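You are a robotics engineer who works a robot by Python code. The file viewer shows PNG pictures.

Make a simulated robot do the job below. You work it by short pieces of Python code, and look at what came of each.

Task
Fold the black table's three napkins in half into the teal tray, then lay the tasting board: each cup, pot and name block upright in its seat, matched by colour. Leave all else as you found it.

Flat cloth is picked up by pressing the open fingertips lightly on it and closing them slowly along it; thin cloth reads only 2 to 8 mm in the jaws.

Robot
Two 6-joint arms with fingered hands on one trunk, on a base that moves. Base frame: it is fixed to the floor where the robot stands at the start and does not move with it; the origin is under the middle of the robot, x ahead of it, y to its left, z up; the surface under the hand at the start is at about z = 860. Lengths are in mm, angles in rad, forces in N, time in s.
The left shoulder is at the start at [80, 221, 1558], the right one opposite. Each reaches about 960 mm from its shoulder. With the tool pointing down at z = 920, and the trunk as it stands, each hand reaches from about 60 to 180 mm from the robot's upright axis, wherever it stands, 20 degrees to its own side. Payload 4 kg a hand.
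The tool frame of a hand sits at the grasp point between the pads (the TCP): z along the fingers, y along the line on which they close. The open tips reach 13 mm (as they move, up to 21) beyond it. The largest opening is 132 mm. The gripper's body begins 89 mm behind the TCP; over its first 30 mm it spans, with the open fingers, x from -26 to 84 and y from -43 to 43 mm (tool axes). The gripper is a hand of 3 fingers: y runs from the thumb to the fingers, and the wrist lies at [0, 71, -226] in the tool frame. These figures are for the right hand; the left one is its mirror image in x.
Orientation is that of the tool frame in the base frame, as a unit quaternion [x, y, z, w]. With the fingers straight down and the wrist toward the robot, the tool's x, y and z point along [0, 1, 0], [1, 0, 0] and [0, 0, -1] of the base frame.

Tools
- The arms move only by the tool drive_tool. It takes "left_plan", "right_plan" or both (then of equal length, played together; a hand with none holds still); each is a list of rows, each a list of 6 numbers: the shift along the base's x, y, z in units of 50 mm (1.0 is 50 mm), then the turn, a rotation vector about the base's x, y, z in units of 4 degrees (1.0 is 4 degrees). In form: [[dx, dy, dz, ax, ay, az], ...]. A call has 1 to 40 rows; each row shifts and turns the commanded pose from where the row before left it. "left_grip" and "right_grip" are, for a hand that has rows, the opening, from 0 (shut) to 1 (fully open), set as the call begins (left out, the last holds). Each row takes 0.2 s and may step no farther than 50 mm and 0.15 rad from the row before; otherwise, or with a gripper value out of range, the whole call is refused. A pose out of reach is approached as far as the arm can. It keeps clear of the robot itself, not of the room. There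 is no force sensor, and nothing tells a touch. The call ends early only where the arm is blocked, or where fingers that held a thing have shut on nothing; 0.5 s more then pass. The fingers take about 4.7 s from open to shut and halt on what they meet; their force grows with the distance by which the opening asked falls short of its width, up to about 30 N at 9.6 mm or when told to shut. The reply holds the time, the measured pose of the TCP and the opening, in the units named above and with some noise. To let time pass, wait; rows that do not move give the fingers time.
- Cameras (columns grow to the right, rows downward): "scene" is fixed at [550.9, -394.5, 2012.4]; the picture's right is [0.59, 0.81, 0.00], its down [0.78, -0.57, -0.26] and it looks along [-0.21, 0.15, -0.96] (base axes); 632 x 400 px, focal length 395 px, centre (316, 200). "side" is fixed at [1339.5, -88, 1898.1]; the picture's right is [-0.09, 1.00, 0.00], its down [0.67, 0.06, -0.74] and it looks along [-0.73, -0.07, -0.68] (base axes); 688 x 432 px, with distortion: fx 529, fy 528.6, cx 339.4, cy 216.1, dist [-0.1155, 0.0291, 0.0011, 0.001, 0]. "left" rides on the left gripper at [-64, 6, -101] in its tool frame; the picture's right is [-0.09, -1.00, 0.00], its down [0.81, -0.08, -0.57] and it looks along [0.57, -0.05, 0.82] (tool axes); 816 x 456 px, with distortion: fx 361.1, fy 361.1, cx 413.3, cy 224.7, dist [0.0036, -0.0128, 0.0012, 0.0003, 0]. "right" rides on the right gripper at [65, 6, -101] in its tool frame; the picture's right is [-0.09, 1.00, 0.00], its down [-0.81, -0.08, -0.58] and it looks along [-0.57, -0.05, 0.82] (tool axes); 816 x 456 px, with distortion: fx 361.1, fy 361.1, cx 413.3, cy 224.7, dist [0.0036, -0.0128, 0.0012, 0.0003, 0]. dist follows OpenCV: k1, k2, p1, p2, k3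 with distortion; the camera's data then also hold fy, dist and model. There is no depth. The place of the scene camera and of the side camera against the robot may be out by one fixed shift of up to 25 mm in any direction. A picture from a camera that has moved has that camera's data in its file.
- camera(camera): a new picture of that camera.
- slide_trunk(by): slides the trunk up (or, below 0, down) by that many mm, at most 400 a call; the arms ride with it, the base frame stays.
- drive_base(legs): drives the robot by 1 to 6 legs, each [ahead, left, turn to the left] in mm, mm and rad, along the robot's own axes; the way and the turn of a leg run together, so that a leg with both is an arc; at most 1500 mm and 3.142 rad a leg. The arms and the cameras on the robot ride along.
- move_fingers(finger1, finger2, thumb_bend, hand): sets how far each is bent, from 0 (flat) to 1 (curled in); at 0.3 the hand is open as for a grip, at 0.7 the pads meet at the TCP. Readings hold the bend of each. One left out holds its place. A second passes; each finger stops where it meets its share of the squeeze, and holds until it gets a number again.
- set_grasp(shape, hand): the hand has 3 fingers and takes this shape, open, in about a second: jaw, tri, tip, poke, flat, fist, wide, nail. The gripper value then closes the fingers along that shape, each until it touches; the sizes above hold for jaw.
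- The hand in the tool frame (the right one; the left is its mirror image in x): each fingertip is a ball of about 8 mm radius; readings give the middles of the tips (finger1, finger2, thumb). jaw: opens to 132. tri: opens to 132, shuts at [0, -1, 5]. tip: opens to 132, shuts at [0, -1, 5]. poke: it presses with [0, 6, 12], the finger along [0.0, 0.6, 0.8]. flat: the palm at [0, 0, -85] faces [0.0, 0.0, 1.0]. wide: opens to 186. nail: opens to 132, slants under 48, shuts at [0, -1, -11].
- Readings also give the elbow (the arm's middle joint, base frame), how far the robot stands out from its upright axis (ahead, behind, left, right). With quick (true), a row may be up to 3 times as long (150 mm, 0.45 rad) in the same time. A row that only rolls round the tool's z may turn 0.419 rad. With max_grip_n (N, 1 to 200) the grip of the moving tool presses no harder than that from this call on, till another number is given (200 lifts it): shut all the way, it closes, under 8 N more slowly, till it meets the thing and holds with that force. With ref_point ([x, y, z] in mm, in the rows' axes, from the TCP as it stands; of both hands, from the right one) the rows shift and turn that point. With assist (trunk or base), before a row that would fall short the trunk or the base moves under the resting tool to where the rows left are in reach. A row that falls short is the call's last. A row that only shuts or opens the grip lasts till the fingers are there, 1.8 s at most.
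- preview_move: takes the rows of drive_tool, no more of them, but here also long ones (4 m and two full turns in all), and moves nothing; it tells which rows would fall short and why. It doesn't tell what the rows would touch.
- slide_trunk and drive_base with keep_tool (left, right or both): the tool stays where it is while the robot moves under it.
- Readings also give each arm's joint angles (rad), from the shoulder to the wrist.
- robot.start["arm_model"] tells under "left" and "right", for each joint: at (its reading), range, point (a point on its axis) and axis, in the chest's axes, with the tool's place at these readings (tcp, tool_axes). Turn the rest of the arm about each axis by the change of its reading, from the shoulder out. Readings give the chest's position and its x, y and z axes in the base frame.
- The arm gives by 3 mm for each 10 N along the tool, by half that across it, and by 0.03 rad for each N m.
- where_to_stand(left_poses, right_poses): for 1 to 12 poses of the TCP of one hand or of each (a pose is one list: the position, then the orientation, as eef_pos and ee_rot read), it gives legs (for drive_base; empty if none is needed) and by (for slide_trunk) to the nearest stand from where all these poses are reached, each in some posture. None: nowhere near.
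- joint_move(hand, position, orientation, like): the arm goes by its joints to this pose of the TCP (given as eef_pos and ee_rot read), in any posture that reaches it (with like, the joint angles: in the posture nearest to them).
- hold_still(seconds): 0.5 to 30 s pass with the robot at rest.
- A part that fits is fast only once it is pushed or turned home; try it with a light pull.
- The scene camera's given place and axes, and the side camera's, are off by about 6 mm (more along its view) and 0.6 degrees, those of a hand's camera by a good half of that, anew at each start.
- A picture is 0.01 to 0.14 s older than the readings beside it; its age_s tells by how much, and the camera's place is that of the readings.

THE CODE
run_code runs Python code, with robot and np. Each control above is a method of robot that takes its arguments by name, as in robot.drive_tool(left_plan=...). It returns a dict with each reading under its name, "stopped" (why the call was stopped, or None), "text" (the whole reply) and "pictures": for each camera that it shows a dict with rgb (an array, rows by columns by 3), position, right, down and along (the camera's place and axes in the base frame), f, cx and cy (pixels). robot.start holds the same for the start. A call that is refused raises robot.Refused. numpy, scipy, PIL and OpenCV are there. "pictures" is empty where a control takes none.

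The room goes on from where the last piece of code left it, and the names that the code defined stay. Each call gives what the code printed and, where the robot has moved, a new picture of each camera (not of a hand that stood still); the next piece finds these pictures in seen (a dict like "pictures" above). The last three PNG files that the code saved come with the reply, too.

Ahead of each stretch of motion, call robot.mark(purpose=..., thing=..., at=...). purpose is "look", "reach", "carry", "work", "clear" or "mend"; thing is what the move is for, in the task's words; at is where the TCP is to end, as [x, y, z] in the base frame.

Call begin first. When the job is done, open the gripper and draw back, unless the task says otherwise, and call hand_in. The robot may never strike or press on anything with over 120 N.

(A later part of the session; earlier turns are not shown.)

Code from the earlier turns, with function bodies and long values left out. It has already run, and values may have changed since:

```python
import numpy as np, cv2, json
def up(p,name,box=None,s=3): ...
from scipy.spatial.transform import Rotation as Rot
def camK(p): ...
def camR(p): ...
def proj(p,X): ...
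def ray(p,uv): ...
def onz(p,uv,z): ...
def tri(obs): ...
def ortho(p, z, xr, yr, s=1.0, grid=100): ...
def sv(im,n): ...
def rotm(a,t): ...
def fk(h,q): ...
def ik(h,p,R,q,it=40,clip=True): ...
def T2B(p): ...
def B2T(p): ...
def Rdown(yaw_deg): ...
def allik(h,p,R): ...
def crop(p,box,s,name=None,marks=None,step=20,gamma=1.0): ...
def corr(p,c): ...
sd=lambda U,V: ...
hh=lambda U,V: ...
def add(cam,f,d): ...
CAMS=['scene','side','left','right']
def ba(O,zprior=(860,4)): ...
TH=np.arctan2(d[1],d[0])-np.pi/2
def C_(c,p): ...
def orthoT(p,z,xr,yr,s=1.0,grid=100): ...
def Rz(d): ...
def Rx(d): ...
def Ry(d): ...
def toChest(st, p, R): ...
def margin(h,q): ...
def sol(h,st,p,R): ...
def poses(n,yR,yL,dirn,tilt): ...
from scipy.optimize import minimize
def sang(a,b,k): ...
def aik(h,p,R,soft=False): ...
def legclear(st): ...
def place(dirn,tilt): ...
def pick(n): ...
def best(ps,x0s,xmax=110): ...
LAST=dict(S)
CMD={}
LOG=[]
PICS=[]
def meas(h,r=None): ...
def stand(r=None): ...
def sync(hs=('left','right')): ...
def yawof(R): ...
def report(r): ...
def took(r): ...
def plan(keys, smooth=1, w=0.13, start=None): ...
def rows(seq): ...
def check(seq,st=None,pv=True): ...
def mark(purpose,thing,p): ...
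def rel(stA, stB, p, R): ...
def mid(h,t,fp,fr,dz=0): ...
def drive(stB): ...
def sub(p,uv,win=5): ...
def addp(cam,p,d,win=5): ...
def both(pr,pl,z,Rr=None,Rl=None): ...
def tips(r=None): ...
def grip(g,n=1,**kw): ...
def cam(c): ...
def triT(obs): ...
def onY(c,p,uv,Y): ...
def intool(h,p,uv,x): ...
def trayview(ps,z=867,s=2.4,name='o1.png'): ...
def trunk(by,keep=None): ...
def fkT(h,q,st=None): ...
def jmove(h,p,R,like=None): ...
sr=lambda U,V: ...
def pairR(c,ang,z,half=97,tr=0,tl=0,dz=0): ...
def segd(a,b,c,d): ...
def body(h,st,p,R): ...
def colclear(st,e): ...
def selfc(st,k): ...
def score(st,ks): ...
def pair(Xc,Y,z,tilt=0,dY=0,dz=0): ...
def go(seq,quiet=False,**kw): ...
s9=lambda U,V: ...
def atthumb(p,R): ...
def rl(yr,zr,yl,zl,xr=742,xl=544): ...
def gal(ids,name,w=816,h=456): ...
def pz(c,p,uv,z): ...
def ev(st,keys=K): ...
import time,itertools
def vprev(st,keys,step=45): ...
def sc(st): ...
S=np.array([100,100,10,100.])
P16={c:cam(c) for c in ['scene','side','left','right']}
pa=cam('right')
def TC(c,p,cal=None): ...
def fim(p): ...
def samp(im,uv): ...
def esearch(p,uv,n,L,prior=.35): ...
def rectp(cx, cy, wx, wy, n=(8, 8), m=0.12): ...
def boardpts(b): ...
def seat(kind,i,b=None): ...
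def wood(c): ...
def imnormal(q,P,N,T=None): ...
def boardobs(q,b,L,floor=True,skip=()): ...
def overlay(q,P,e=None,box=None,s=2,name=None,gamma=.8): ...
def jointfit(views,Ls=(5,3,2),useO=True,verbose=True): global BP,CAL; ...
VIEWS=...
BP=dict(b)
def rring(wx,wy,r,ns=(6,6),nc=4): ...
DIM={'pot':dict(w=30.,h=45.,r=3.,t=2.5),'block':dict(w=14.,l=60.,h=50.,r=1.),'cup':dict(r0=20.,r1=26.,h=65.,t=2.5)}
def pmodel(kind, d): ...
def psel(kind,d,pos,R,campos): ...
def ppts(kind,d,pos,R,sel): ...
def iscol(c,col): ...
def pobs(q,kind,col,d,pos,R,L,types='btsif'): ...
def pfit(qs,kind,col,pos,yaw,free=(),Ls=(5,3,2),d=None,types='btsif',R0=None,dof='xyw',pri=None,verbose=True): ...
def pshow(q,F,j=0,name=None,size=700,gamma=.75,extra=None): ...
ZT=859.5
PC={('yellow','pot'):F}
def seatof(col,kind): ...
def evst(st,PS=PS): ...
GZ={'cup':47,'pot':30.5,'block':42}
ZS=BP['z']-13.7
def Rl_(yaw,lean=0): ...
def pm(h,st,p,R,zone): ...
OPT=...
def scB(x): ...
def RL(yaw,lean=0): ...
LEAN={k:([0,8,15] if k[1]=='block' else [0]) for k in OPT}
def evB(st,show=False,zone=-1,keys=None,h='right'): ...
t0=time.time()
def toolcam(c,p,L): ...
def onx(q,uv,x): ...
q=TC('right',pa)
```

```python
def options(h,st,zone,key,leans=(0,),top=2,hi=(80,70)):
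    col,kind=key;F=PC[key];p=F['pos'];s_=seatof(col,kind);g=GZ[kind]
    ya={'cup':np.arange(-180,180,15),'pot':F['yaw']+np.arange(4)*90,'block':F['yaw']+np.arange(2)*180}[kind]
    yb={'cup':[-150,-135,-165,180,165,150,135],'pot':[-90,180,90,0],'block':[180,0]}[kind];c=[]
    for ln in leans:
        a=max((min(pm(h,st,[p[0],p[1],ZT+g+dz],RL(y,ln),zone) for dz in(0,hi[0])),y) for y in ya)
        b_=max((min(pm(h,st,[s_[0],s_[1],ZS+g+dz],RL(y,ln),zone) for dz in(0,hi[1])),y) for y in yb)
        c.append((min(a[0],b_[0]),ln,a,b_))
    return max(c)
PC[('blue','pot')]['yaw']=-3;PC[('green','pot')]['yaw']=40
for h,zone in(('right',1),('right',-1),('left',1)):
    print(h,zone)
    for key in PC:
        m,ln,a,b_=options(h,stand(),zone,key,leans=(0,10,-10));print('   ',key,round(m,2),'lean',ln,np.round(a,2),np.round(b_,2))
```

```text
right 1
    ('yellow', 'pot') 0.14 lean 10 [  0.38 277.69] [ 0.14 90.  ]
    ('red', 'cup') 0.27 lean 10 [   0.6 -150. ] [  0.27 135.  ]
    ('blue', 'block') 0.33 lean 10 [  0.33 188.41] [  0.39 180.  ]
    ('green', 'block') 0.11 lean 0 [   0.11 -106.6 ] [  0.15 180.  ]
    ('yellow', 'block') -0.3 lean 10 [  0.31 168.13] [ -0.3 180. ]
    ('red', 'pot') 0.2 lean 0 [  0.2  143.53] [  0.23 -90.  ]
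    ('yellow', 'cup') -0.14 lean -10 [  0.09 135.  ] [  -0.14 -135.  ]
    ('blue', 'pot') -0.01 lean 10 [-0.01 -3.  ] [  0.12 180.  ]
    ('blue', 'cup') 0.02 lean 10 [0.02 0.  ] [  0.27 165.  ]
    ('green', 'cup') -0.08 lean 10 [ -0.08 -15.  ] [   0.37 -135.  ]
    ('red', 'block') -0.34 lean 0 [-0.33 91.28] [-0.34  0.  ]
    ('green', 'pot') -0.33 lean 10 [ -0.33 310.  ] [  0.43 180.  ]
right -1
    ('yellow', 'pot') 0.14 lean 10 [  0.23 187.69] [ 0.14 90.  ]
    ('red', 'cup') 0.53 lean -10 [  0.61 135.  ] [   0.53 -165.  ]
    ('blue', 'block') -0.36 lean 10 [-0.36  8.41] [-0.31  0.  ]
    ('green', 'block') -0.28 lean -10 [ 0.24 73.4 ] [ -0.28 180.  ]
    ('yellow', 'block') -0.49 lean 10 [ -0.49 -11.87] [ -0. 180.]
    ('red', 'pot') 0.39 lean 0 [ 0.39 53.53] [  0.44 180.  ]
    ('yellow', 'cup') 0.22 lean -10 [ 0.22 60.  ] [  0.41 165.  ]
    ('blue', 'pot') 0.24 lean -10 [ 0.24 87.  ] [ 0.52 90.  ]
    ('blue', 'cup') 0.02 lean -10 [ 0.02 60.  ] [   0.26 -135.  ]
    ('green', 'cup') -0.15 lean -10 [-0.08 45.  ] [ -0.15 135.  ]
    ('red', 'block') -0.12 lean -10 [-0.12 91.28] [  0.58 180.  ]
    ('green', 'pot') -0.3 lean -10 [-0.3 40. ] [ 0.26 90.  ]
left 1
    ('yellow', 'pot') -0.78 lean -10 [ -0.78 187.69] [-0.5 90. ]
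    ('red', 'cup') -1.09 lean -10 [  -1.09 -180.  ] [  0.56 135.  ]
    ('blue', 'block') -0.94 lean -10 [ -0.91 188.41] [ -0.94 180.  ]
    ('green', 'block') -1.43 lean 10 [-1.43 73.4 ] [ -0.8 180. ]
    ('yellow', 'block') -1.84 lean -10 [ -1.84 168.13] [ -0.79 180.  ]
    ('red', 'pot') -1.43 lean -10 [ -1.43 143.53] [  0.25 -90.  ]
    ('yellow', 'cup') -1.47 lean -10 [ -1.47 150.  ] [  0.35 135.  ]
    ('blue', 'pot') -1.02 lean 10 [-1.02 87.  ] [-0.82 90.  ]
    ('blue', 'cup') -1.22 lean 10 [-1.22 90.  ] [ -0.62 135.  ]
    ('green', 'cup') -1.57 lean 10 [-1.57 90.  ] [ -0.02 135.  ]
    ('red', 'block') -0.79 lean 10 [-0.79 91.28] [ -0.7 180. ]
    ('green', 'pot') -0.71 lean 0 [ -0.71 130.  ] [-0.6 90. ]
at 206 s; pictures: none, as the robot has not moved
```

```python
OPTL={('yellow','pot'):([97.7],[90]),('red','cup'):([100,120,140],[140,160,180])}
keysR=[k for k in OPT if k not in OPTL]
LEAN.update({('red','block'):[8,15],('green','block'):[8,15,20],('yellow','block'):[-15,-8,0,8],('blue','block'):[0],('yellow','pot'):[0],('green','cup'):[-15],('blue','pot'):[0,8],('green','pot'):[0,-8]})
def evL(st,show=False):
    w=[]
    for (col,kind),(ya,yb) in OPTL.items():
        p=PC[(col,kind)]['pos'];s_=seatof(col,kind);g=GZ[kind]
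        a=max((min(pm('left',st,[p[0],p[1],ZT+g+dz],RL(y),1) for dz in(0,80)),y) for y in ya)
        b_=max((min(pm('left',st,[s_[0],s_[1],ZS+g+dz],RL(y),1) for dz in(0,70)),y) for y in yb)
        w+=[a[0],b_[0]]
        if show:print('   L',col,kind,np.round(a,2),np.round(b_,2))
    return min(w)
def scB(x):
    st=x*S;return -min(evB(st,keys=keysR),evL(st))+max(0,60-legclear(st))*.01+max(0,st[0]-100)*.01+max(0,st[3]-1585)*.01
t0=time.time()
for x0 in [(50,20,0,1490),(90,30,0,1540),(60,100,-15,1500)]:
    x0=np.array(x0)/S
    r=minimize(scB,x0,method='Nelder-Mead',options=dict(maxfev=200,initial_simplex=x0+np.vstack([np.zeros(4),np.eye(4)*.4])))
    print(np.round(r.x*S),round(-r.fun,3),round(legclear(r.x*S)),time.time()-t0);evB(r.x*S,True,keys=keysR);evL(r.x*S,True)
```

```text
[  91.   47.   -2. 1547.] 0.121 166 11.825203657150269
    red block lean 15 [ 0.28 91.3 ] [  0.12 180.  ]
    green block lean 20 [ 0.19 73.4 ] [  0.46 180.  ]
    yellow block lean -15 [  0.12 168.1 ] [  0.2 180. ]
    blue block lean 0 [  0.28 188.4 ] [  0.23 180.  ]
    yellow cup lean 0 [  0.58 120.  ] [  0.69 180.  ]
    blue cup lean 0 [  0.17 120.  ] [  0.64 165.  ]
    green cup lean -15 [  0.15 135.  ] [  0.56 180.  ]
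    red pot lean 0 [  0.57 143.5 ] [  0.36 180.  ]
    blue pot lean 8 [ 0.24 87.  ] [  0.15 180.  ]
    green pot lean -8 [  0.14 130.  ] [  0.57 180.  ]
   L yellow pot [ 0.12 97.7 ] [ 0.34 90.  ]
   L red cup [  0.52 120.  ] [  0.54 160.  ]
[  93.   48.   -2. 1549.] 0.122 166 23.577479362487793
    red block lean 15 [ 0.29 91.3 ] [  0.12 180.  ]
    green block lean 20 [ 0.19 73.4 ] [  0.46 180.  ]
    yellow block lean -15 [  0.12 168.1 ] [  0.2 180. ]
    blue block lean 0 [  0.28 188.4 ] [  0.23 180.  ]
    yellow cup lean 0 [  0.58 120.  ] [  0.7 180. ]
    blue cup lean 0 [  0.16 120.  ] [  0.64 165.  ]
    green cup lean -15 [  0.15 135.  ] [  0.57 180.  ]
    red pot lean 0 [  0.57 143.5 ] [  0.36 180.  ]
    blue pot lean 0 [ 0.15 87.  ] [  0.23 180.  ]
    green pot lean -8 [  0.12 130.  ] [  0.57 180.  ]
   L yellow pot [ 0.12 97.7 ] [ 0.35 90.  ]
   L red cup [  0.51 120.  ] [  0.54 160.  ]
[ 100.   37.  -10. 1505.] 0.112 137 35.394750356674194
    red block lean 15 [ 0.2 91.3] [  0.11 180.  ]
    green block lean 20 [ 0.12 73.4 ] [  0.47 180.  ]
    yellow block lean -15 [  0.11 168.1 ] [  0.2 180. ]
    blue block lean 0 [  0.26 188.4 ] [  0.23 180.  ]
    yellow cup lean 0 [  0.51 120.  ] [  0.64 180.  ]
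    blue cup lean 0 [  0.29 120.  ] [  0.58 165.  ]
    green cup lean -15 [  0.18 135.  ] [  0.5 180. ]
    red pot lean 0 [  0.56 143.5 ] [  0.38 180.  ]
    blue pot lean 8 [ 0.11 87.  ] [  0.18 180.  ]
    green pot lean -8 [  0.12 130.  ] [  0.51 180.  ]
   L yellow pot [ 0.18 97.7 ] [ 0.2 90. ]
   L red cup [  0.63 120.  ] [  0.38 160.  ]
at 206 s; pictures: none, as the robot has not moved
```

```python
seenst=[]
for L in LOG:
    try:
        s_=np.round(stand(L)[:3])
        if not seenst or np.abs(s_-seenst[-1]).max()>3:seenst.append(s_)
    except Exception:pass
print(seenst)
crop(P16['side'],(440,130,640,300),4,'a.png');crop(P16['scene'],(230,0,430,130),4,'b.png')
print(pz('side',P16['side'],(520,258),0),pz('scene',P16['scene'],(337,53),0),pz('scene',P16['scene'],(250,115),0),pz('scene',P16['scene'],(315,12),0))
```

```text
[array([-1., -2., 62.]), array([ 0., 70., 31.]), array([ 40., 422.,  31.]), array([ 88., 253.,  41.])]
[-788.01 -123.91    0.  ] [-758.14 -201.03    0.  ] [-176.6  -468.45   -0.  ] [-960.25 -444.47    0.  ]
at 206 s; pictures: a.png, b.png
```

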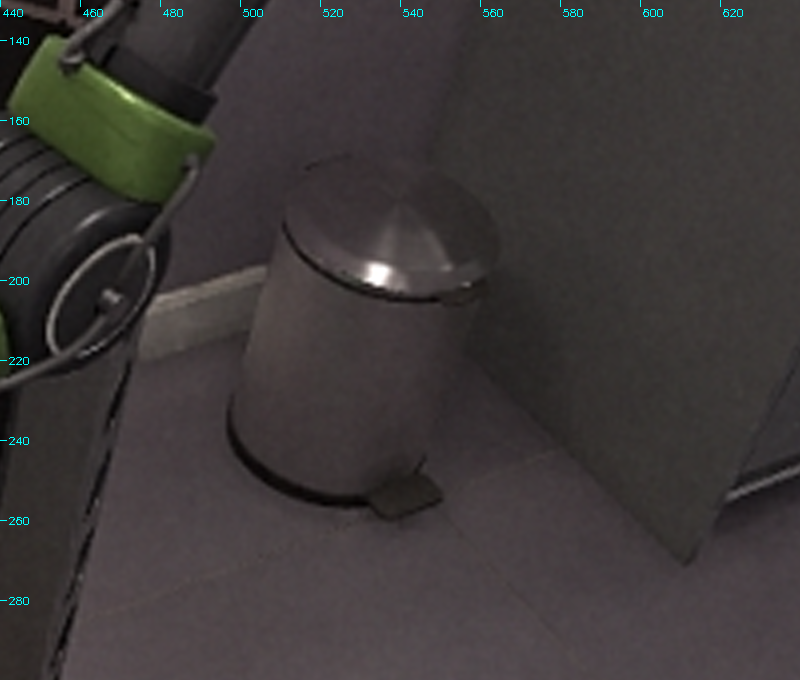

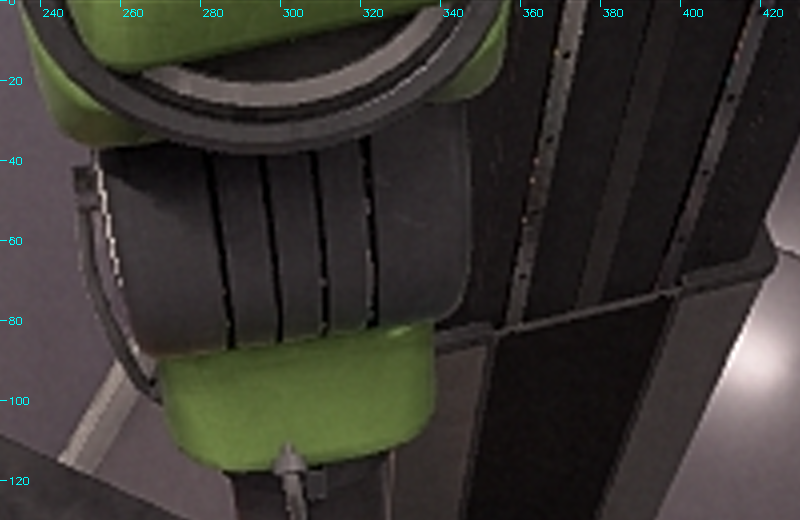

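```python
def handsph(h,w):
    S_=[]
    def seg(a,b,r,n=4):
        for t in np.linspace(0,1,n):S_.append(np.r_[np.array(a)*(1-t)+np.array(b)*t,r])
    for x in(12,-12):
        a,b,c,d=(x,w/2+8,4.8),(x,w/2+22,-9),(x,38+.35*w,-38-.1*w),(x,33,-89);seg(a,b,8.7,3);seg(b,c,10);seg(c,d,12)
    a,b,c,d=(0,-w/2-8.5,4),(0,-w/2-14.5,-15),(0,-39-.36*w,-37-.12*w),(0,-33,-89);seg(a,b,8.7,3);seg(b,c,10);seg(c,d,13)
    sx=1 if h=='right' else -1
    S_+=[[sx*68,6,-103,20],[sx*50,10,-125,14],[0,15,-125,42],[0,40,-165,46],[0,71,-226,62]]
    return np.array(S_)
def sd_piece(F,P):
    L=(P-F['pos'])@F['R'];d=DIM[F['kind']];dz=np.abs(L[:,2]-d['h']/2)-d['h']/2
    if F['kind']=='cup':D=np.c_[np.hypot(L[:,0],L[:,1])-np.interp(L[:,2],[0,d['h']*.5,d['h']],[d['r0']+1,d['r1']-2,d['r1']]),dz]
    else:D=np.c_[np.abs(L[:,0])-d['w']/2,np.abs(L[:,1])-d.get('l',d['w'])/2,dz]
    return np.linalg.norm(np.maximum(D,0),axis=1)+np.minimum(D.max(1),0)
def sd_box(P,lo,hi):
    D=np.maximum(np.array(lo)-P,P-np.array(hi));return np.linalg.norm(np.maximum(D,0),axis=1)+np.minimum(D.max(1),0)
def world(P,skip=()):
    o={'%s %s'%k:sd_piece(F,P) for k,F in PC.items() if k not in skip}
    if 'board' not in skip:o['board']=sd_box(P,(471,-124,800),(631,406,BP['z']))
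    if 'table' not in skip:o['table']=sd_box(P,(169,-435,800),(843,1500,ZT))
    o['tray']=sd_box(P,(488,465,800),(819,706,892));o['backwall']=843-P[:,0];o['rightwall']=P[:,1]+435
    return o
def clearance(h,seq,w,skip=(),held=None,hskip=(),lim=25,sub_=3):
    # held: (kind, pos in tool, R in tool)
    Sp=handsph(h,w);out={}
    for i in range(len(seq)):
      for t in (np.arange(sub_)/sub_ if i<len(seq)-1 else [0]):
        j=min(i+1,len(seq)-1);p=seq[i][0]*(1-t)+seq[j][0]*t;R=seq[i][1] if t<.5 else seq[j][1]
        for n,d in world(Sp[:,:3]@R.T+p,skip).items():
            v=(d-Sp[:,3]).min()
            if v<out.get(n,(1e9,))[0]:out[n]=(round(float(v),1),i)
        if held is not None:
            B,T,_,_=pmodel(held[0],DIM[held[0]]);Q=(np.vstack([B,T,(B+T)/2])[::2]@held[2].T+held[1])@R.T+p
            for n,d in world(Q,tuple(skip)+tuple(hskip)).items():
                v=d.min()
                if v<out.get('held-'+n,(1e9,))[0]:out['held-'+n]=(round(float(v),1),i)
    return {k:v for k,v in out.items() if v[0]<lim}
DIM['cup'].update(r0=19,r1=26.5,h=60.5,t=3);DIM['block'].update(h=54,w=13.7,l=59.6)
for k in PC:PC[k]['R']=Rz(PC[k]['yaw'])
PC[('red','cup')]['pos'][:2]=[739,93];PC[('yellow','cup')]['pos'][:2]=[506,-286]
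def jseq(h,p,R,n,st=None,q1=None):
    st=stand() if st is None else st
    p0,R0=CMD[h];q0=sol(h,st,p0,R0);q1=sol(h,st,p,R) if q1 is None else q1;out=[]
    f0=fkT(h,q0,st);f1=fkT(h,q1,st)
    u=np.linspace(0,1,n+1);v=np.minimum(1,np.minimum(u,1-u)*n/2.5+.15);u=np.r_[0,np.cumsum((v[1:]+v[:-1])/2)];u/=u[-1]
    for t in u:
        a,b_,_=fkT(h,q0+(q1-q0)*t,st)
        e=Rot.from_rotvec(Rot.from_matrix(R0@f0[1].T).as_rotvec()*(1-t)+Rot.from_matrix(R@f1[1].T).as_rotvec()*t).as_matrix()
        out.append((a+(p0-f0[0])*(1-t)+(np.array(p)-f1[0])*t,e@b_))
    return out
stB=np.array([92,45,-2,stand()[3]]);s0=stand()
tr=rel(s0,stB,[575,-207,990],RL(143.5));tl=rel(s0,stB,[708,350,1005],RL(97.7));print(tr[0],tl[0])
print(sol('right',s0,*CMD['right']),sol('right',s0,*tr),sol('left',s0,*CMD['left']),sol('left',s0,*tl))
sr=jseq('right',*tr,36)
sl=plan([({'left':(CMD['left'][0]+[-40,90,25],Rdown(100))},-5),({'left':tl},-13)],smooth=1)['left'];sl=sl+[sl[-1]]*(len(sr)-len(sl))
s={'right':sr,'left':sl};rw=rows(s)
print(np.abs(np.linalg.norm(np.array(rw['right_plan'])[:,3:],axis=1)).max()*np.radians(4))
print(np.round([x[0] for x in sr[::3]]));print(clearance('right',sr,54,lim=80),clearance('left',sl,54,lim=80));check(s)
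print(np.round(np.min([selfc(s0,{h:s[h][i] for h in s}) for i in range(len(sr))],0),2))
```

```text
[613.53 397.   990.  ] [ 331.99  895.67 1005.  ]
[ 0.1   0.44  1.19  0.59 -1.24  2.1 ] [-0.07 -0.07  1.87 -0.44 -1.25 -2.44] [-0.52  0.44  1.18  0.69 -1.73  1.46] [ 0.33  0.45  1.23  0.7  -1.75  1.52]
0.15138248847111085
[[ 734.  519.  985.]
 [ 757.  511.  983.]
 [ 785.  508.  992.]
 [ 801.  517. 1009.]
 [ 801.  534. 1029.]
 [ 785.  552. 1043.]
 [ 756.  566. 1049.]
 [ 718.  569. 1044.]
 [ 680.  558. 1029.]
 [ 647.  531. 1011.]
 [ 624.  489.  995.]
 [ 613.  436.  987.]
 [ 614.  397.  990.]]
{'tray': (75.3, 3), 'backwall': (2.4, 10)} {'tray': (79.5, 0)}
  right 36 rows; q min [-0.07 -0.07  1.19 -0.44 -1.25 -2.44] max [ 0.1   0.44  1.87  0.59 -1.24  2.1 ] maxstep 0.13
  left 36 rows; q min [-0.52  0.32  1.18  0.69 -1.84  1.46] max [ 0.33  0.45  1.43  0.71 -1.73  1.53] maxstep 0.05
every row is in reach
left fingertips at the last pose, as now bent (base frame): [[961.0, 127.0, 1000.0], [938.0, 133.0, 1000.0], [948.0, 121.0, 1002.0]]
right fingertips at the last pose, as now bent (base frame): [[614.0, -341.0, 985.0], [634.0, -329.0, 985.0], [653.0, -379.0, 986.0]]
[  0.17 223.27 169.54]
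at 208 s; pictures: scene, side
```

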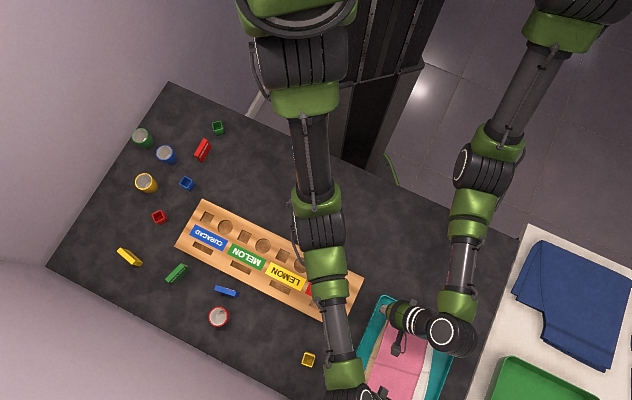

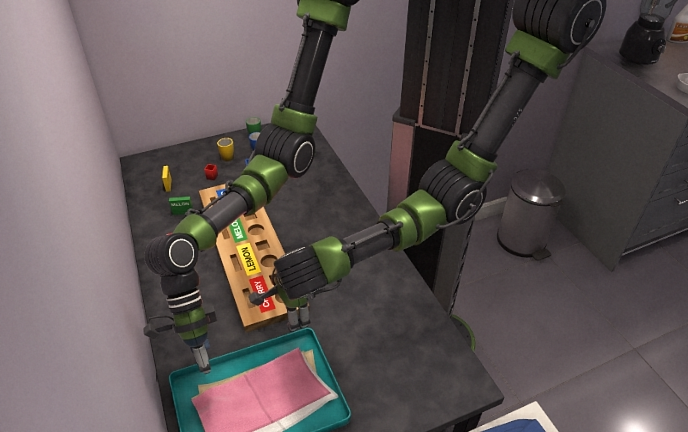

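```python
sr=jseq('right',*tr,38);n=len(sr)-1;p0=CMD['right'][0]
u=np.linspace(0,1,n+1);e=np.clip(u/.62,0,1);e=e*e*(3-2*e)*.5+.5*(1-(1-e)**2)
sr=[(p0+(tr[0]-p0)*e[i]+[0,0,14*np.sin(np.pi*u[i])],sr[i][1]) for i in range(n+1)]
sl=plan([({'left':(CMD['left'][0]+[-40,90,25],Rdown(100))},-4),({'left':tl},-12)],smooth=1)['left'];sl=sl+[sl[-1]]*(len(sr)-len(sl))
s={'right':sr,'left':sl};rw=rows(s)
print(np.abs(np.linalg.norm(np.array(rw['right_plan'])[:,3:],axis=1)).max()*np.radians(4))
print(clearance('right',sr,54,lim=80),clearance('left',sl,54,lim=80));check(s)
print(np.round([selfc(s0,{h:s[h][i] for h in s}) for i in range(0,len(sr),3)],2).T)
# sweep of the hands during the base move
sw={h:[rel(s0+(stB-s0)*t,s0,*s[h][-1]) for t in np.linspace(0,1,15)] for h in s}
print({h:clearance(h,sw[h],54,lim=80) for h in sw},[round(legclear(s0+(stB-s0)*t)) for t in np.linspace(0,1,6)])
```

```text
0.14301617296222632
{'board': (69.1, 18), 'tray': (73.3, 11), 'backwall': (21.0, 0)} {'tray': (79.5, 0)}
  right 38 rows; q min [-0.07 -0.36  1.19 -0.44 -1.3  -2.44] max [ 0.27  0.44  1.96  0.59 -1.13  2.1 ] maxstep 0.17
  left 38 rows; q min [-0.52  0.32  1.18  0.69 -1.84  1.46] max [ 0.33  0.45  1.43  0.71 -1.73  1.53] maxstep 0.06
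every row is in reach
left fingertips at the last pose, as now bent (base frame): [[961.0, 126.0, 1000.0], [937.0, 131.0, 1000.0], [947.0, 121.0, 1002.0]]
right fingertips at the last pose, as now bent (base frame): [[613.0, -342.0, 985.0], [634.0, -329.0, 985.0], [653.0, -379.0, 986.0]]
[[  0.28   0.22   0.17   0.17   0.18   0.21   0.25   0.25   0.25   0.25   0.25   0.25   0.25]
 [342.89 340.03 290.05 236.92 194.07 163.14 142.   132.99 141.15 160.05 181.52 201.8  218.37]
 [169.54 163.48 217.01 298.65 391.21 441.66 441.65 441.02 440.96 441.55 441.64 441.65 441.66]]
{'right': {'red cup': (71.7, 6), 'blue block': (63.8, 7), 'green block': (65.5, 10)}, 'left': {'backwall': (48.4, 14)}} [176, 193, 236, 260, 218, 164]
at 208 s; pictures: scene, side
```

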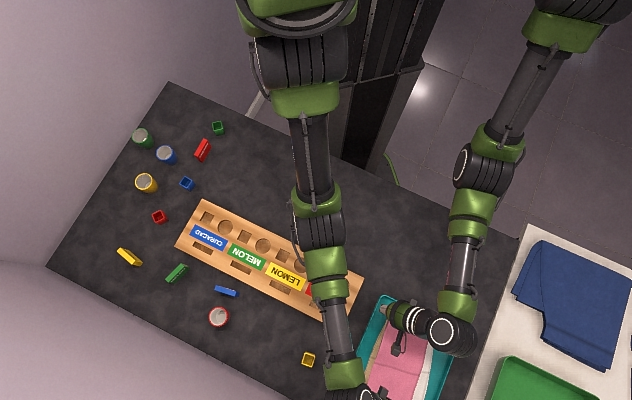

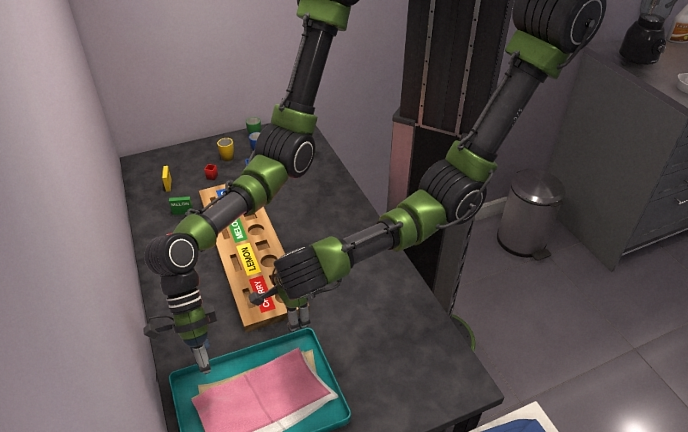

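```python
mark('reach','yellow pot',[733,358,890])
go(s,left_grip=50/132,right_grip=50/132,max_grip_n=200)
drive(stB)
P18={c:cam(c) for c in ['scene','side','left','right']}
print(LAST['right_joints'] if 'right_joints' in LAST else list(LAST.keys()))
```

```text
left: [ 332.32  896.95 1004.9 ] yaw 140.8 z-axis [ 0.01 -0.   -1.  ] w 50.1 off-cmd [ 0.33  1.28 -0.1 ]
  right: [612.7  398.15 989.9 ] yaw -173.6 z-axis [ 0.  0. -1.] w 49.2 off-cmd [-0.83  1.15 -0.1 ]
  t 216.7 stopped None stand [  88.11  253.01   40.88 1553.7 ]
  left: [ 708.38  354.69 1004.  ] yaw 97.9 z-axis [ 0. -0. -1.] w 50.1 off-cmd [0. 0. 0.]
  right: [ 576.31 -202.66  990.3 ] yaw 143.6 z-axis [-0. -0. -1.] w 49.2 off-cmd [0. 0. 0.]
  t 219.3 stopped None stand [  87.7    44.3    -1.98 1553.7 ]
['stopped', 'text', 'time', 'left_eef_pos', 'left_ee_rot', 'left_width', 'left_shape', 'left_bend', 'left_fingertips', 'left_joint angles', 'left_elbow', 'right_eef_pos', 'right_ee_rot', 'right_width', 'right_shape', 'right_bend', 'right_fingertips', 'right_joint angles', 'right_elbow', 'trunk travel left (down, up)', 'robot x, y, heading', 'stands out', 'chest position', 'chest axes', 'pictures', 'arm_model', "left joints allow a turn about the tool's z of", "right joints allow a turn about the tool's z of", 'stopped in row 1 (right hand)', 'right hand out of reach, approached as far as the arm can', 'stopped in row 1 (left hand)', 'left hand out of reach, approached as far as the arm can']
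at 219 s; pictures: scene, right, left, side
```

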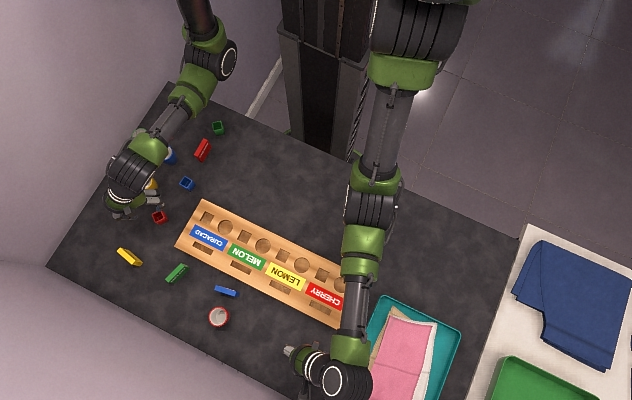

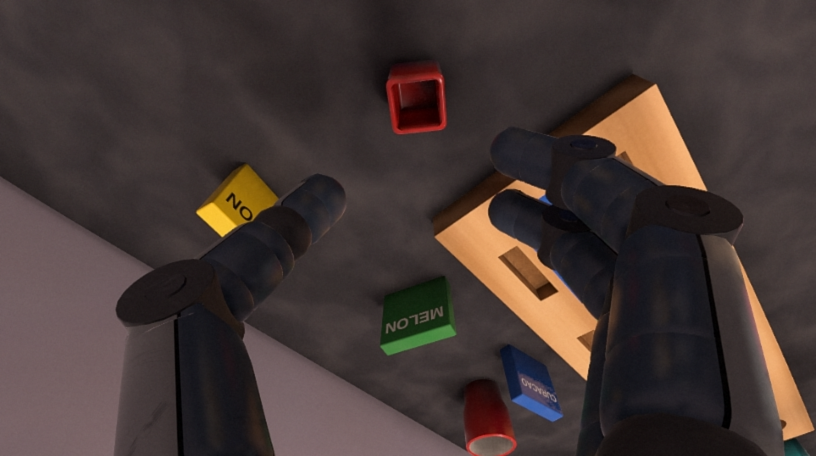

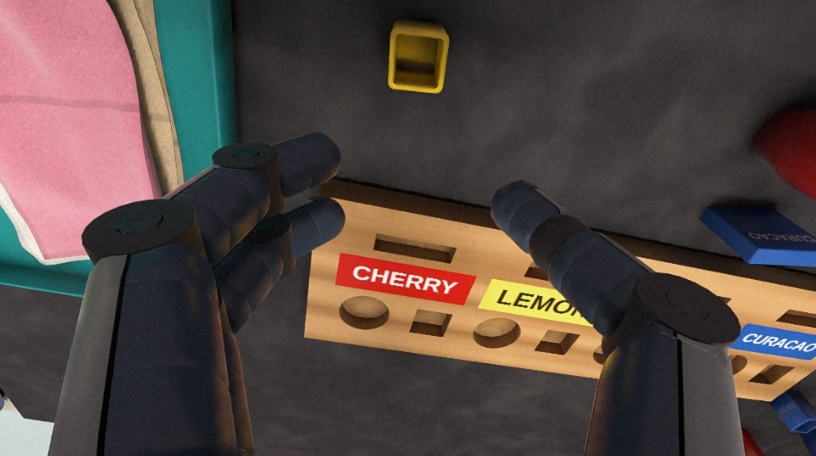

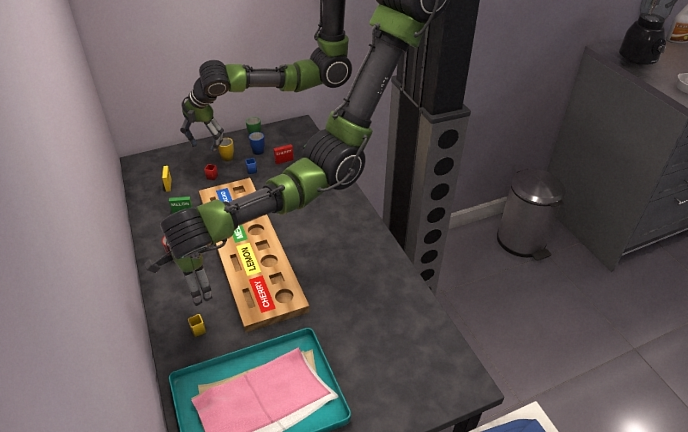

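```python
r=robot.camera(camera='left');print([k for k in r.keys()]);print(r['text'][:1500])
print(LOG[-1]['text'][:2500])
for h in('left','right'):
    q=TC(h,P18[h]);i,e,n=boardobs(q,BP,6);P=boardpts(BP)[0];d=np.sum((proj(q,P[i])-e)*n,1);print(h,len(i),np.median(np.abs(d)))
    overlay(q,P,e,(280,150,816,420) if h=='left' else (400,50,816,456),2.6,h+'.png')
```

```text
['stopped', 'text', 'taken', 'pictures']
taken
time: 219.3
left_eef_pos: [644.2, -461.1, 1004.0]
left_ee_rot: [0.456, 0.89, -0.002, -0.001]
left_width: 50.1
left_shape: jaw
left_bend: [0.55, 0.55, 0.55]
left_fingertips: [[-11.9, 33.5, 4.6], [12.2, 31.6, 5.0], [0.3, -34.5, 3.9]]
left_joint angles: [0.33, 0.447, 0.0, 1.234, 0.705, -1.756, 1.518]
left_elbow: [456.0, -174.0, 1232.0]
right_eef_pos: [89.6, -604.3, 990.3]
right_ee_rot: [0.075, 0.997, 0.001, -0.001]
right_width: 49.2
right_shape: jaw
right_bend: [0.55, 0.55, 0.55]
right_fingertips: [[11.3, 32.4, 5.4], [-12.4, 32.8, 5.0], [-0.6, -34.9, 4.3]]
right_joint angles: [-0.072, -0.073, 0.0, 1.871, -0.436, -1.248, -2.443]
right_elbow: [-74.0, -237.0, 1177.0]
trunk travel left (down, up): [-806.0, 34.0]
robot x, y, heading: [80.1, -56.9, -1.12]
stands out: [700.0, 290.0, 460.0, 310.0]
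chest position: [88.6, -61.9, 1553.7]
chest axes: [[0.4386, -0.8987, -0.0027], [0.8987, 0.4386, -0.0022], [0.0031, -0.0015, 1.0]]
left 310 0.4928601994146271
right 104 1.7008029892883312
at 219 s; pictures: left.png, right.png
```

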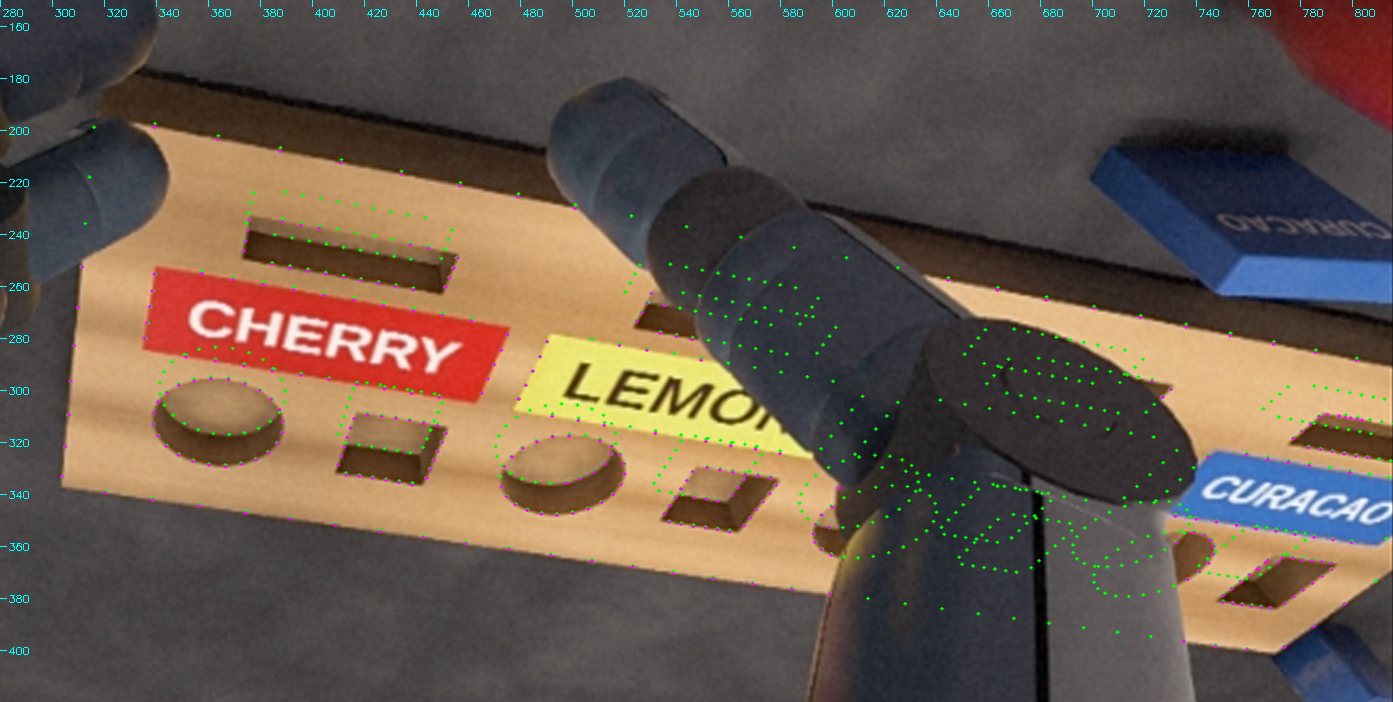

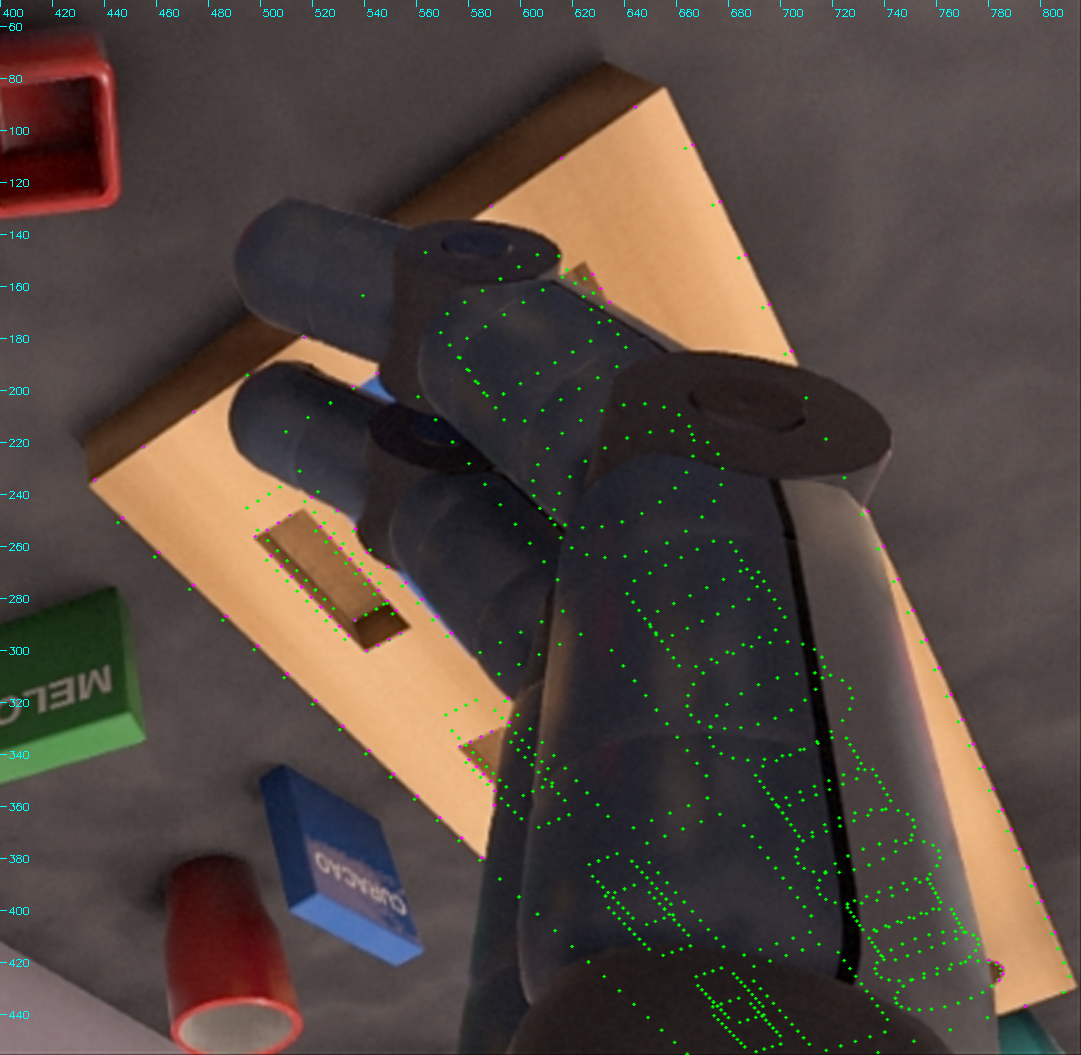

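```python
for L in LOG[::12]+[LOG[-1]]:
    if 'chest position' in L:print(np.round(B2T(L['chest position'])[:2]-stand(L)[:2],1),end=' ')
VIEWS+=[('left',P18['left']),('right',P18['right'])]
C,b,D=jointfit(VIEWS,Ls=(4,2));print(D[-2:].round(4).tolist())
CAL={c:C[c].copy() for c in CAMS};BP=dict(b);ZS=BP['z']-13.7
ql,qr=TC('left',P18['left']),TC('right',P18['right'])
F=pfit([ql],'pot','yellow',PC[('yellow','pot')]['pos'],7.7,free=('w','h'),Ls=(6,4,2));im1=pshow(ql,F,size=500)
F=pfit([ql],'pot','yellow',PC[('yellow','pot')]['pos'],7.7,Ls=(6,4,2))
F2=pfit([qr],'pot','red',PC[('red','pot')]['pos'],53.5,free=('w','h'),Ls=(6,4,2));im2=pshow(qr,F2,size=500)
F2=pfit([qr],'pot','red',PC[('red','pot')]['pos'],53.5,Ls=(6,4,2))
F3=pfit([qr],'block','green',PC[('green','block')]['pos'],-106.6,free=('w','h','l'),Ls=(5,3,2));im3=pshow(qr,F3,size=500)
F4=pfit([qr,ql],'block','blue',PC[('blue','block')]['pos'],8.4,free=('w','h','l'),Ls=(5,3,2));im4=pshow(qr,F4,size=500);im5=pshow(ql,F4,1,size=500)
F5=pfit([qr,ql],'cup','red',PC[('red','cup')]['pos'],0,free=('r0','r1','h'),Ls=(5,3,2));im6=pshow(qr,F5,size=500)
sv(np.vstack([np.hstack([im1,im2,im3]),np.hstack([im4,im5,im6])]),'a.png')
```

```text
[2.6 2.3] [2.6 0.7] [5.7 0.1] [5.3 0.7] [ 0.4 -0.3] [1.8 0.6] [-0.4  0.7] [8.4 5.2] 4 cost 171.6 n 3459
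2 cost 143.1 n 3484
scene [10.76  6.66 -4.73] [-1.9 -5.9 -4.2] sd [4.48 6.6  1.62] [5.7 3.8 1.5]
side [ 4.18 15.61  0.63] [-1.5  1.7  0.6] sd [3.6  3.48 2.52] [2.5 2.5 2.4]
left [-0.33 -0.84  3.04] [ 4.4  6.6 -3.7] sd [0.48 0.51 0.58] [1.2 1.1 1. ]
right [-0.9   3.03  0.18] [-2.3  0.3 -0.6] sd [0.53 0.38 0.44] [0.8 0.9 0.9]
{'x': (550.09, 0.37), 'y': (141.35, 0.34), 'th': (-0.17, 0.05), 'z': (884.51, 0.65), 'LX': (160.02, 0.19), 'LY': (530.07, 0.55), 'pitch': (124.99, 0.14), 'lx': (13.59, 0.06), 'ly': (-0.37, 0.13), 'lwx': (35.89, 0.07), 'lwy': (111.75, 0.16), 'cx': (-34.13, 0.07), 'cy': (27.15, 0.13), 'cr': (22.21, 0.03), 'px': (-34.15, 0.07), 'py': (-33.85, 0.14), 'ps': (32.56, 0.07), 'sx': (47.88, 0.08), 'sy': (0.19, 0.12), 'swx': (16.65, 0.07), 'swy': (62.61, 0.12), 'dc': (13.7, 0.06), 'dp': (13.67, 0.08), 'ds': (14.34, 0.15)}
view shifts rms [0.0592, 0.1085, 0.0638, 0.0002, 0.0002, 0.0002]
[[0.1479, -0.2979, -0.1168, -0.0, 0.0001, 0.0001], [-0.1177, 0.2441, -0.1018, -0.0002, -0.0003, 0.0005]]
yellow pot [731.9 358.4 859.5] yaw 7.4 up [0. 0.] {'w': 29.64, 'h': 38.73} n [121] cost/n 0.34 sd [0.12 0.05 0.22 0.11 0.71]
yellow pot [731.9 358.3 859.5] yaw 7.4 up [0. 0.] {} n [121] cost/n 0.60 sd [0.04 0.04 0.25]
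red pot [ 573.7 -205.2  859.5] yaw 55.0 up [0. 0.] {'w': 29.59, 'h': 38.36} n [115] cost/n 0.40 sd [0.1  0.11 0.24 0.1  0.51]
red pot [ 573.7 -205.2  859.5] yaw 54.8 up [0. 0.] {} n [117] cost/n 0.46 sd [0.04 0.04 0.26]
green block [690.6 -72.6 859.5] yaw -106.4 up [0. 0.] {'w': 13.84, 'h': 53.67, 'l': 59.54} n [102] cost/n 0.20 sd [0.13 0.14 0.23 0.22 0.19 0.16]
blue block [671.6  76.5 859.5] yaw 9.1 up [0. 0.] {'w': 13.43, 'h': 54.12, 'l': 59.9} n [73, 50] cost/n 0.28 sd [0.06 0.18 0.22 0.16 0.08 0.38]
red cup [737.9  94.3 859.5] yaw 0.0 up [0. 0.] {'r0': 19.46, 'r1': 25.73, 'h': 60.49} n [107, 23] cost/n 0.76 sd [0.1  0.11 0.1  0.1  0.12]
at 219 s; pictures: a.png
```

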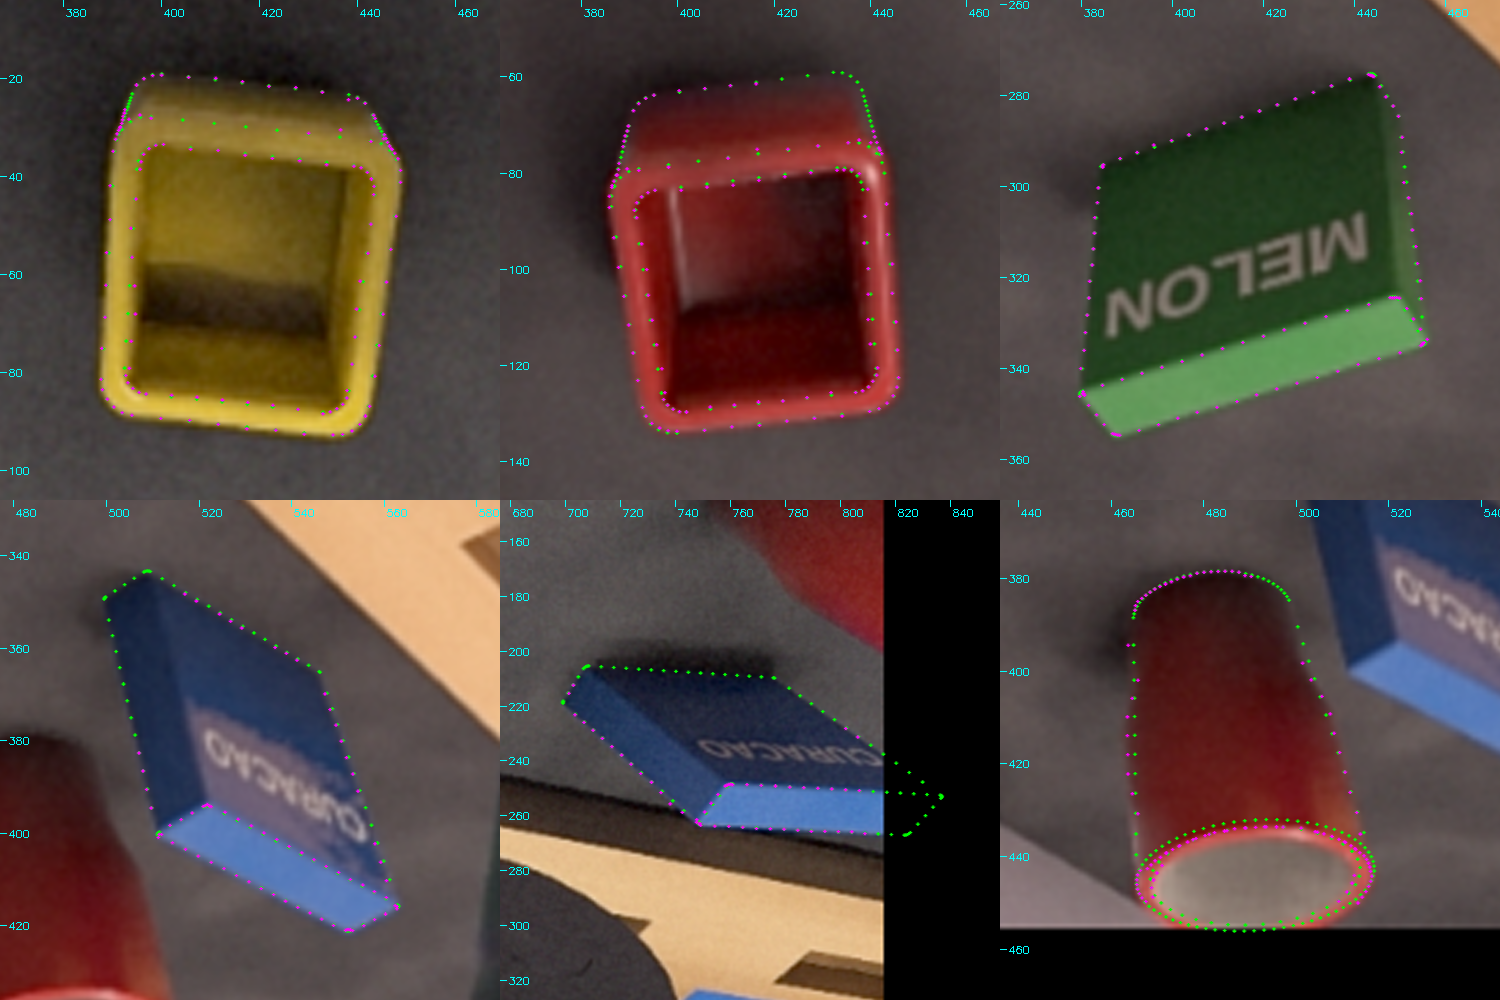

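```python
def stand(r=None):
    r=r or LAST;b=r['robot x, y, heading'];hd=np.degrees(b[2]-TH);c=B2T(r['chest position'])-Rz(hd)@[7.5,-1.4,0]
    return np.array([c[0],c[1],hd,r['chest position'][2]])
print(stand(),sol('right',stand(),*meas('right')),sol('left',stand(),*meas('left')))
DIM['pot'].update(w=29.6,h=38.5);DIM['block'].update(w=13.6,l=59.6,h=54);DIM['cup'].update(r0=19.8,r1=26,h=60.5)
def setp(key,F): PC[key].update(pos=F['pos'].copy(),R=F['R'].copy(),yaw=F['yaw'])
for k,F_ in((('yellow','pot'),F),(('red','pot'),F2),(('green','block'),F3),(('blue','block'),F4),(('red','cup'),F5)):setp(k,F_)
HELD={};OFF={'left':np.zeros(3),'right':np.zeros(3)}
def nm(key): return key[0]+' '+{'block':'name block'}.get(key[1],key[1])
def gpose(key,yaw,lean=0):
    F=PC[key];return F['pos']+[0,0,GZ[key[1]]],RL(yaw,lean)
def safe(h,s,w,skip=(),held=None,hskip=(),minc=2.5):
    c=clearance(h,s[h],w,skip,held,hskip);st=stand()
    ms=[margin(h,sol(h,st,*x)) for x in s[h]];qs=np.array([sol(h,st,*x) for x in s[h]])
    full=[{g:(s[g][i] if g in s else CMD[g]) for g in('left','right')} for i in range(len(s[h]))]
    sc_=np.min([selfc(st,k) for k in full],0)
    print('  rows',len(s[h])-1,'margin %.2f'%min(ms),'qstep %.2f'%np.abs(np.diff(qs,axis=0)).max(),'col/arms',np.round(sc_[1:]),'clear',c)
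    if min(ms)<0.0 or any(v[0]<minc for v in c.values()) or np.abs(np.diff(qs,axis=0)).max()>.45:raise Exception('unsafe plan')
def close_on(h,key,force=12):
    grip({h:0},1,max_grip_n=force,quiet=True)
    w0=LAST[h+'_width'];p,R=meas(h);F=PC[key]
    HELD[h]=dict(key=key,pos=R.T@(F['pos']-p),R=R.T@F['R'])
    print('  width',w0,'tips',LAST[h+'_fingertips'],'in hand',HELD[h]['pos'].round(1))
key=('yellow','pot');g=gpose(key,PC[key]['yaw']+90)
s=plan([({'left':(g[0]+[0,0,48],g[1])},22),({'left':g},14)])
safe('left',s,50)
mark('reach',nm(key),g[0]);go(s)
p=cam('left');q=TC('left',p);F=pfit([q],'pot','yellow',PC[key]['pos'],PC[key]['yaw'],Ls=(6,4,2));pshow(q,F,name='a.png');print(meas('left')[1].T@(F['pos']-meas('left')[0]))
```

```text
[  88.64   51.15   -1.98 1553.7 ] [-0.07 -0.06  1.86 -0.43 -1.25 -2.45] [ 0.33  0.46  1.21  0.71 -1.74  1.52]
  rows 10 margin 0.01 qstep 0.10 col/arms [227. 442.] clear {'yellow pot': (9.5, 10), 'table': (17.0, 10), 'backwall': (24.5, 10)}
  left: [731.94 356.29 890.3 ] yaw 97.5 z-axis [ 0. -0. -1.] w 50.1 off-cmd [ 0.09 -2.05  0.3 ]
  right: [ 575.74 -204.39  990.1 ] yaw 143.6 z-axis [-0.  0. -1.] w 49.2 off-cmd [-0.57 -1.73 -0.2 ]
  t 221.7 stopped None stand [  88.26   48.29   -1.98 1553.7 ]
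yellow pot [731.9 358.3 859.5] yaw 7.9 up [0. 0.] {} n [118] cost/n 0.89 sd [0.03 0.03 0.18]
[-0.23  2.07 30.8 ]
at 222 s; pictures: scene, left, side, a.png
```

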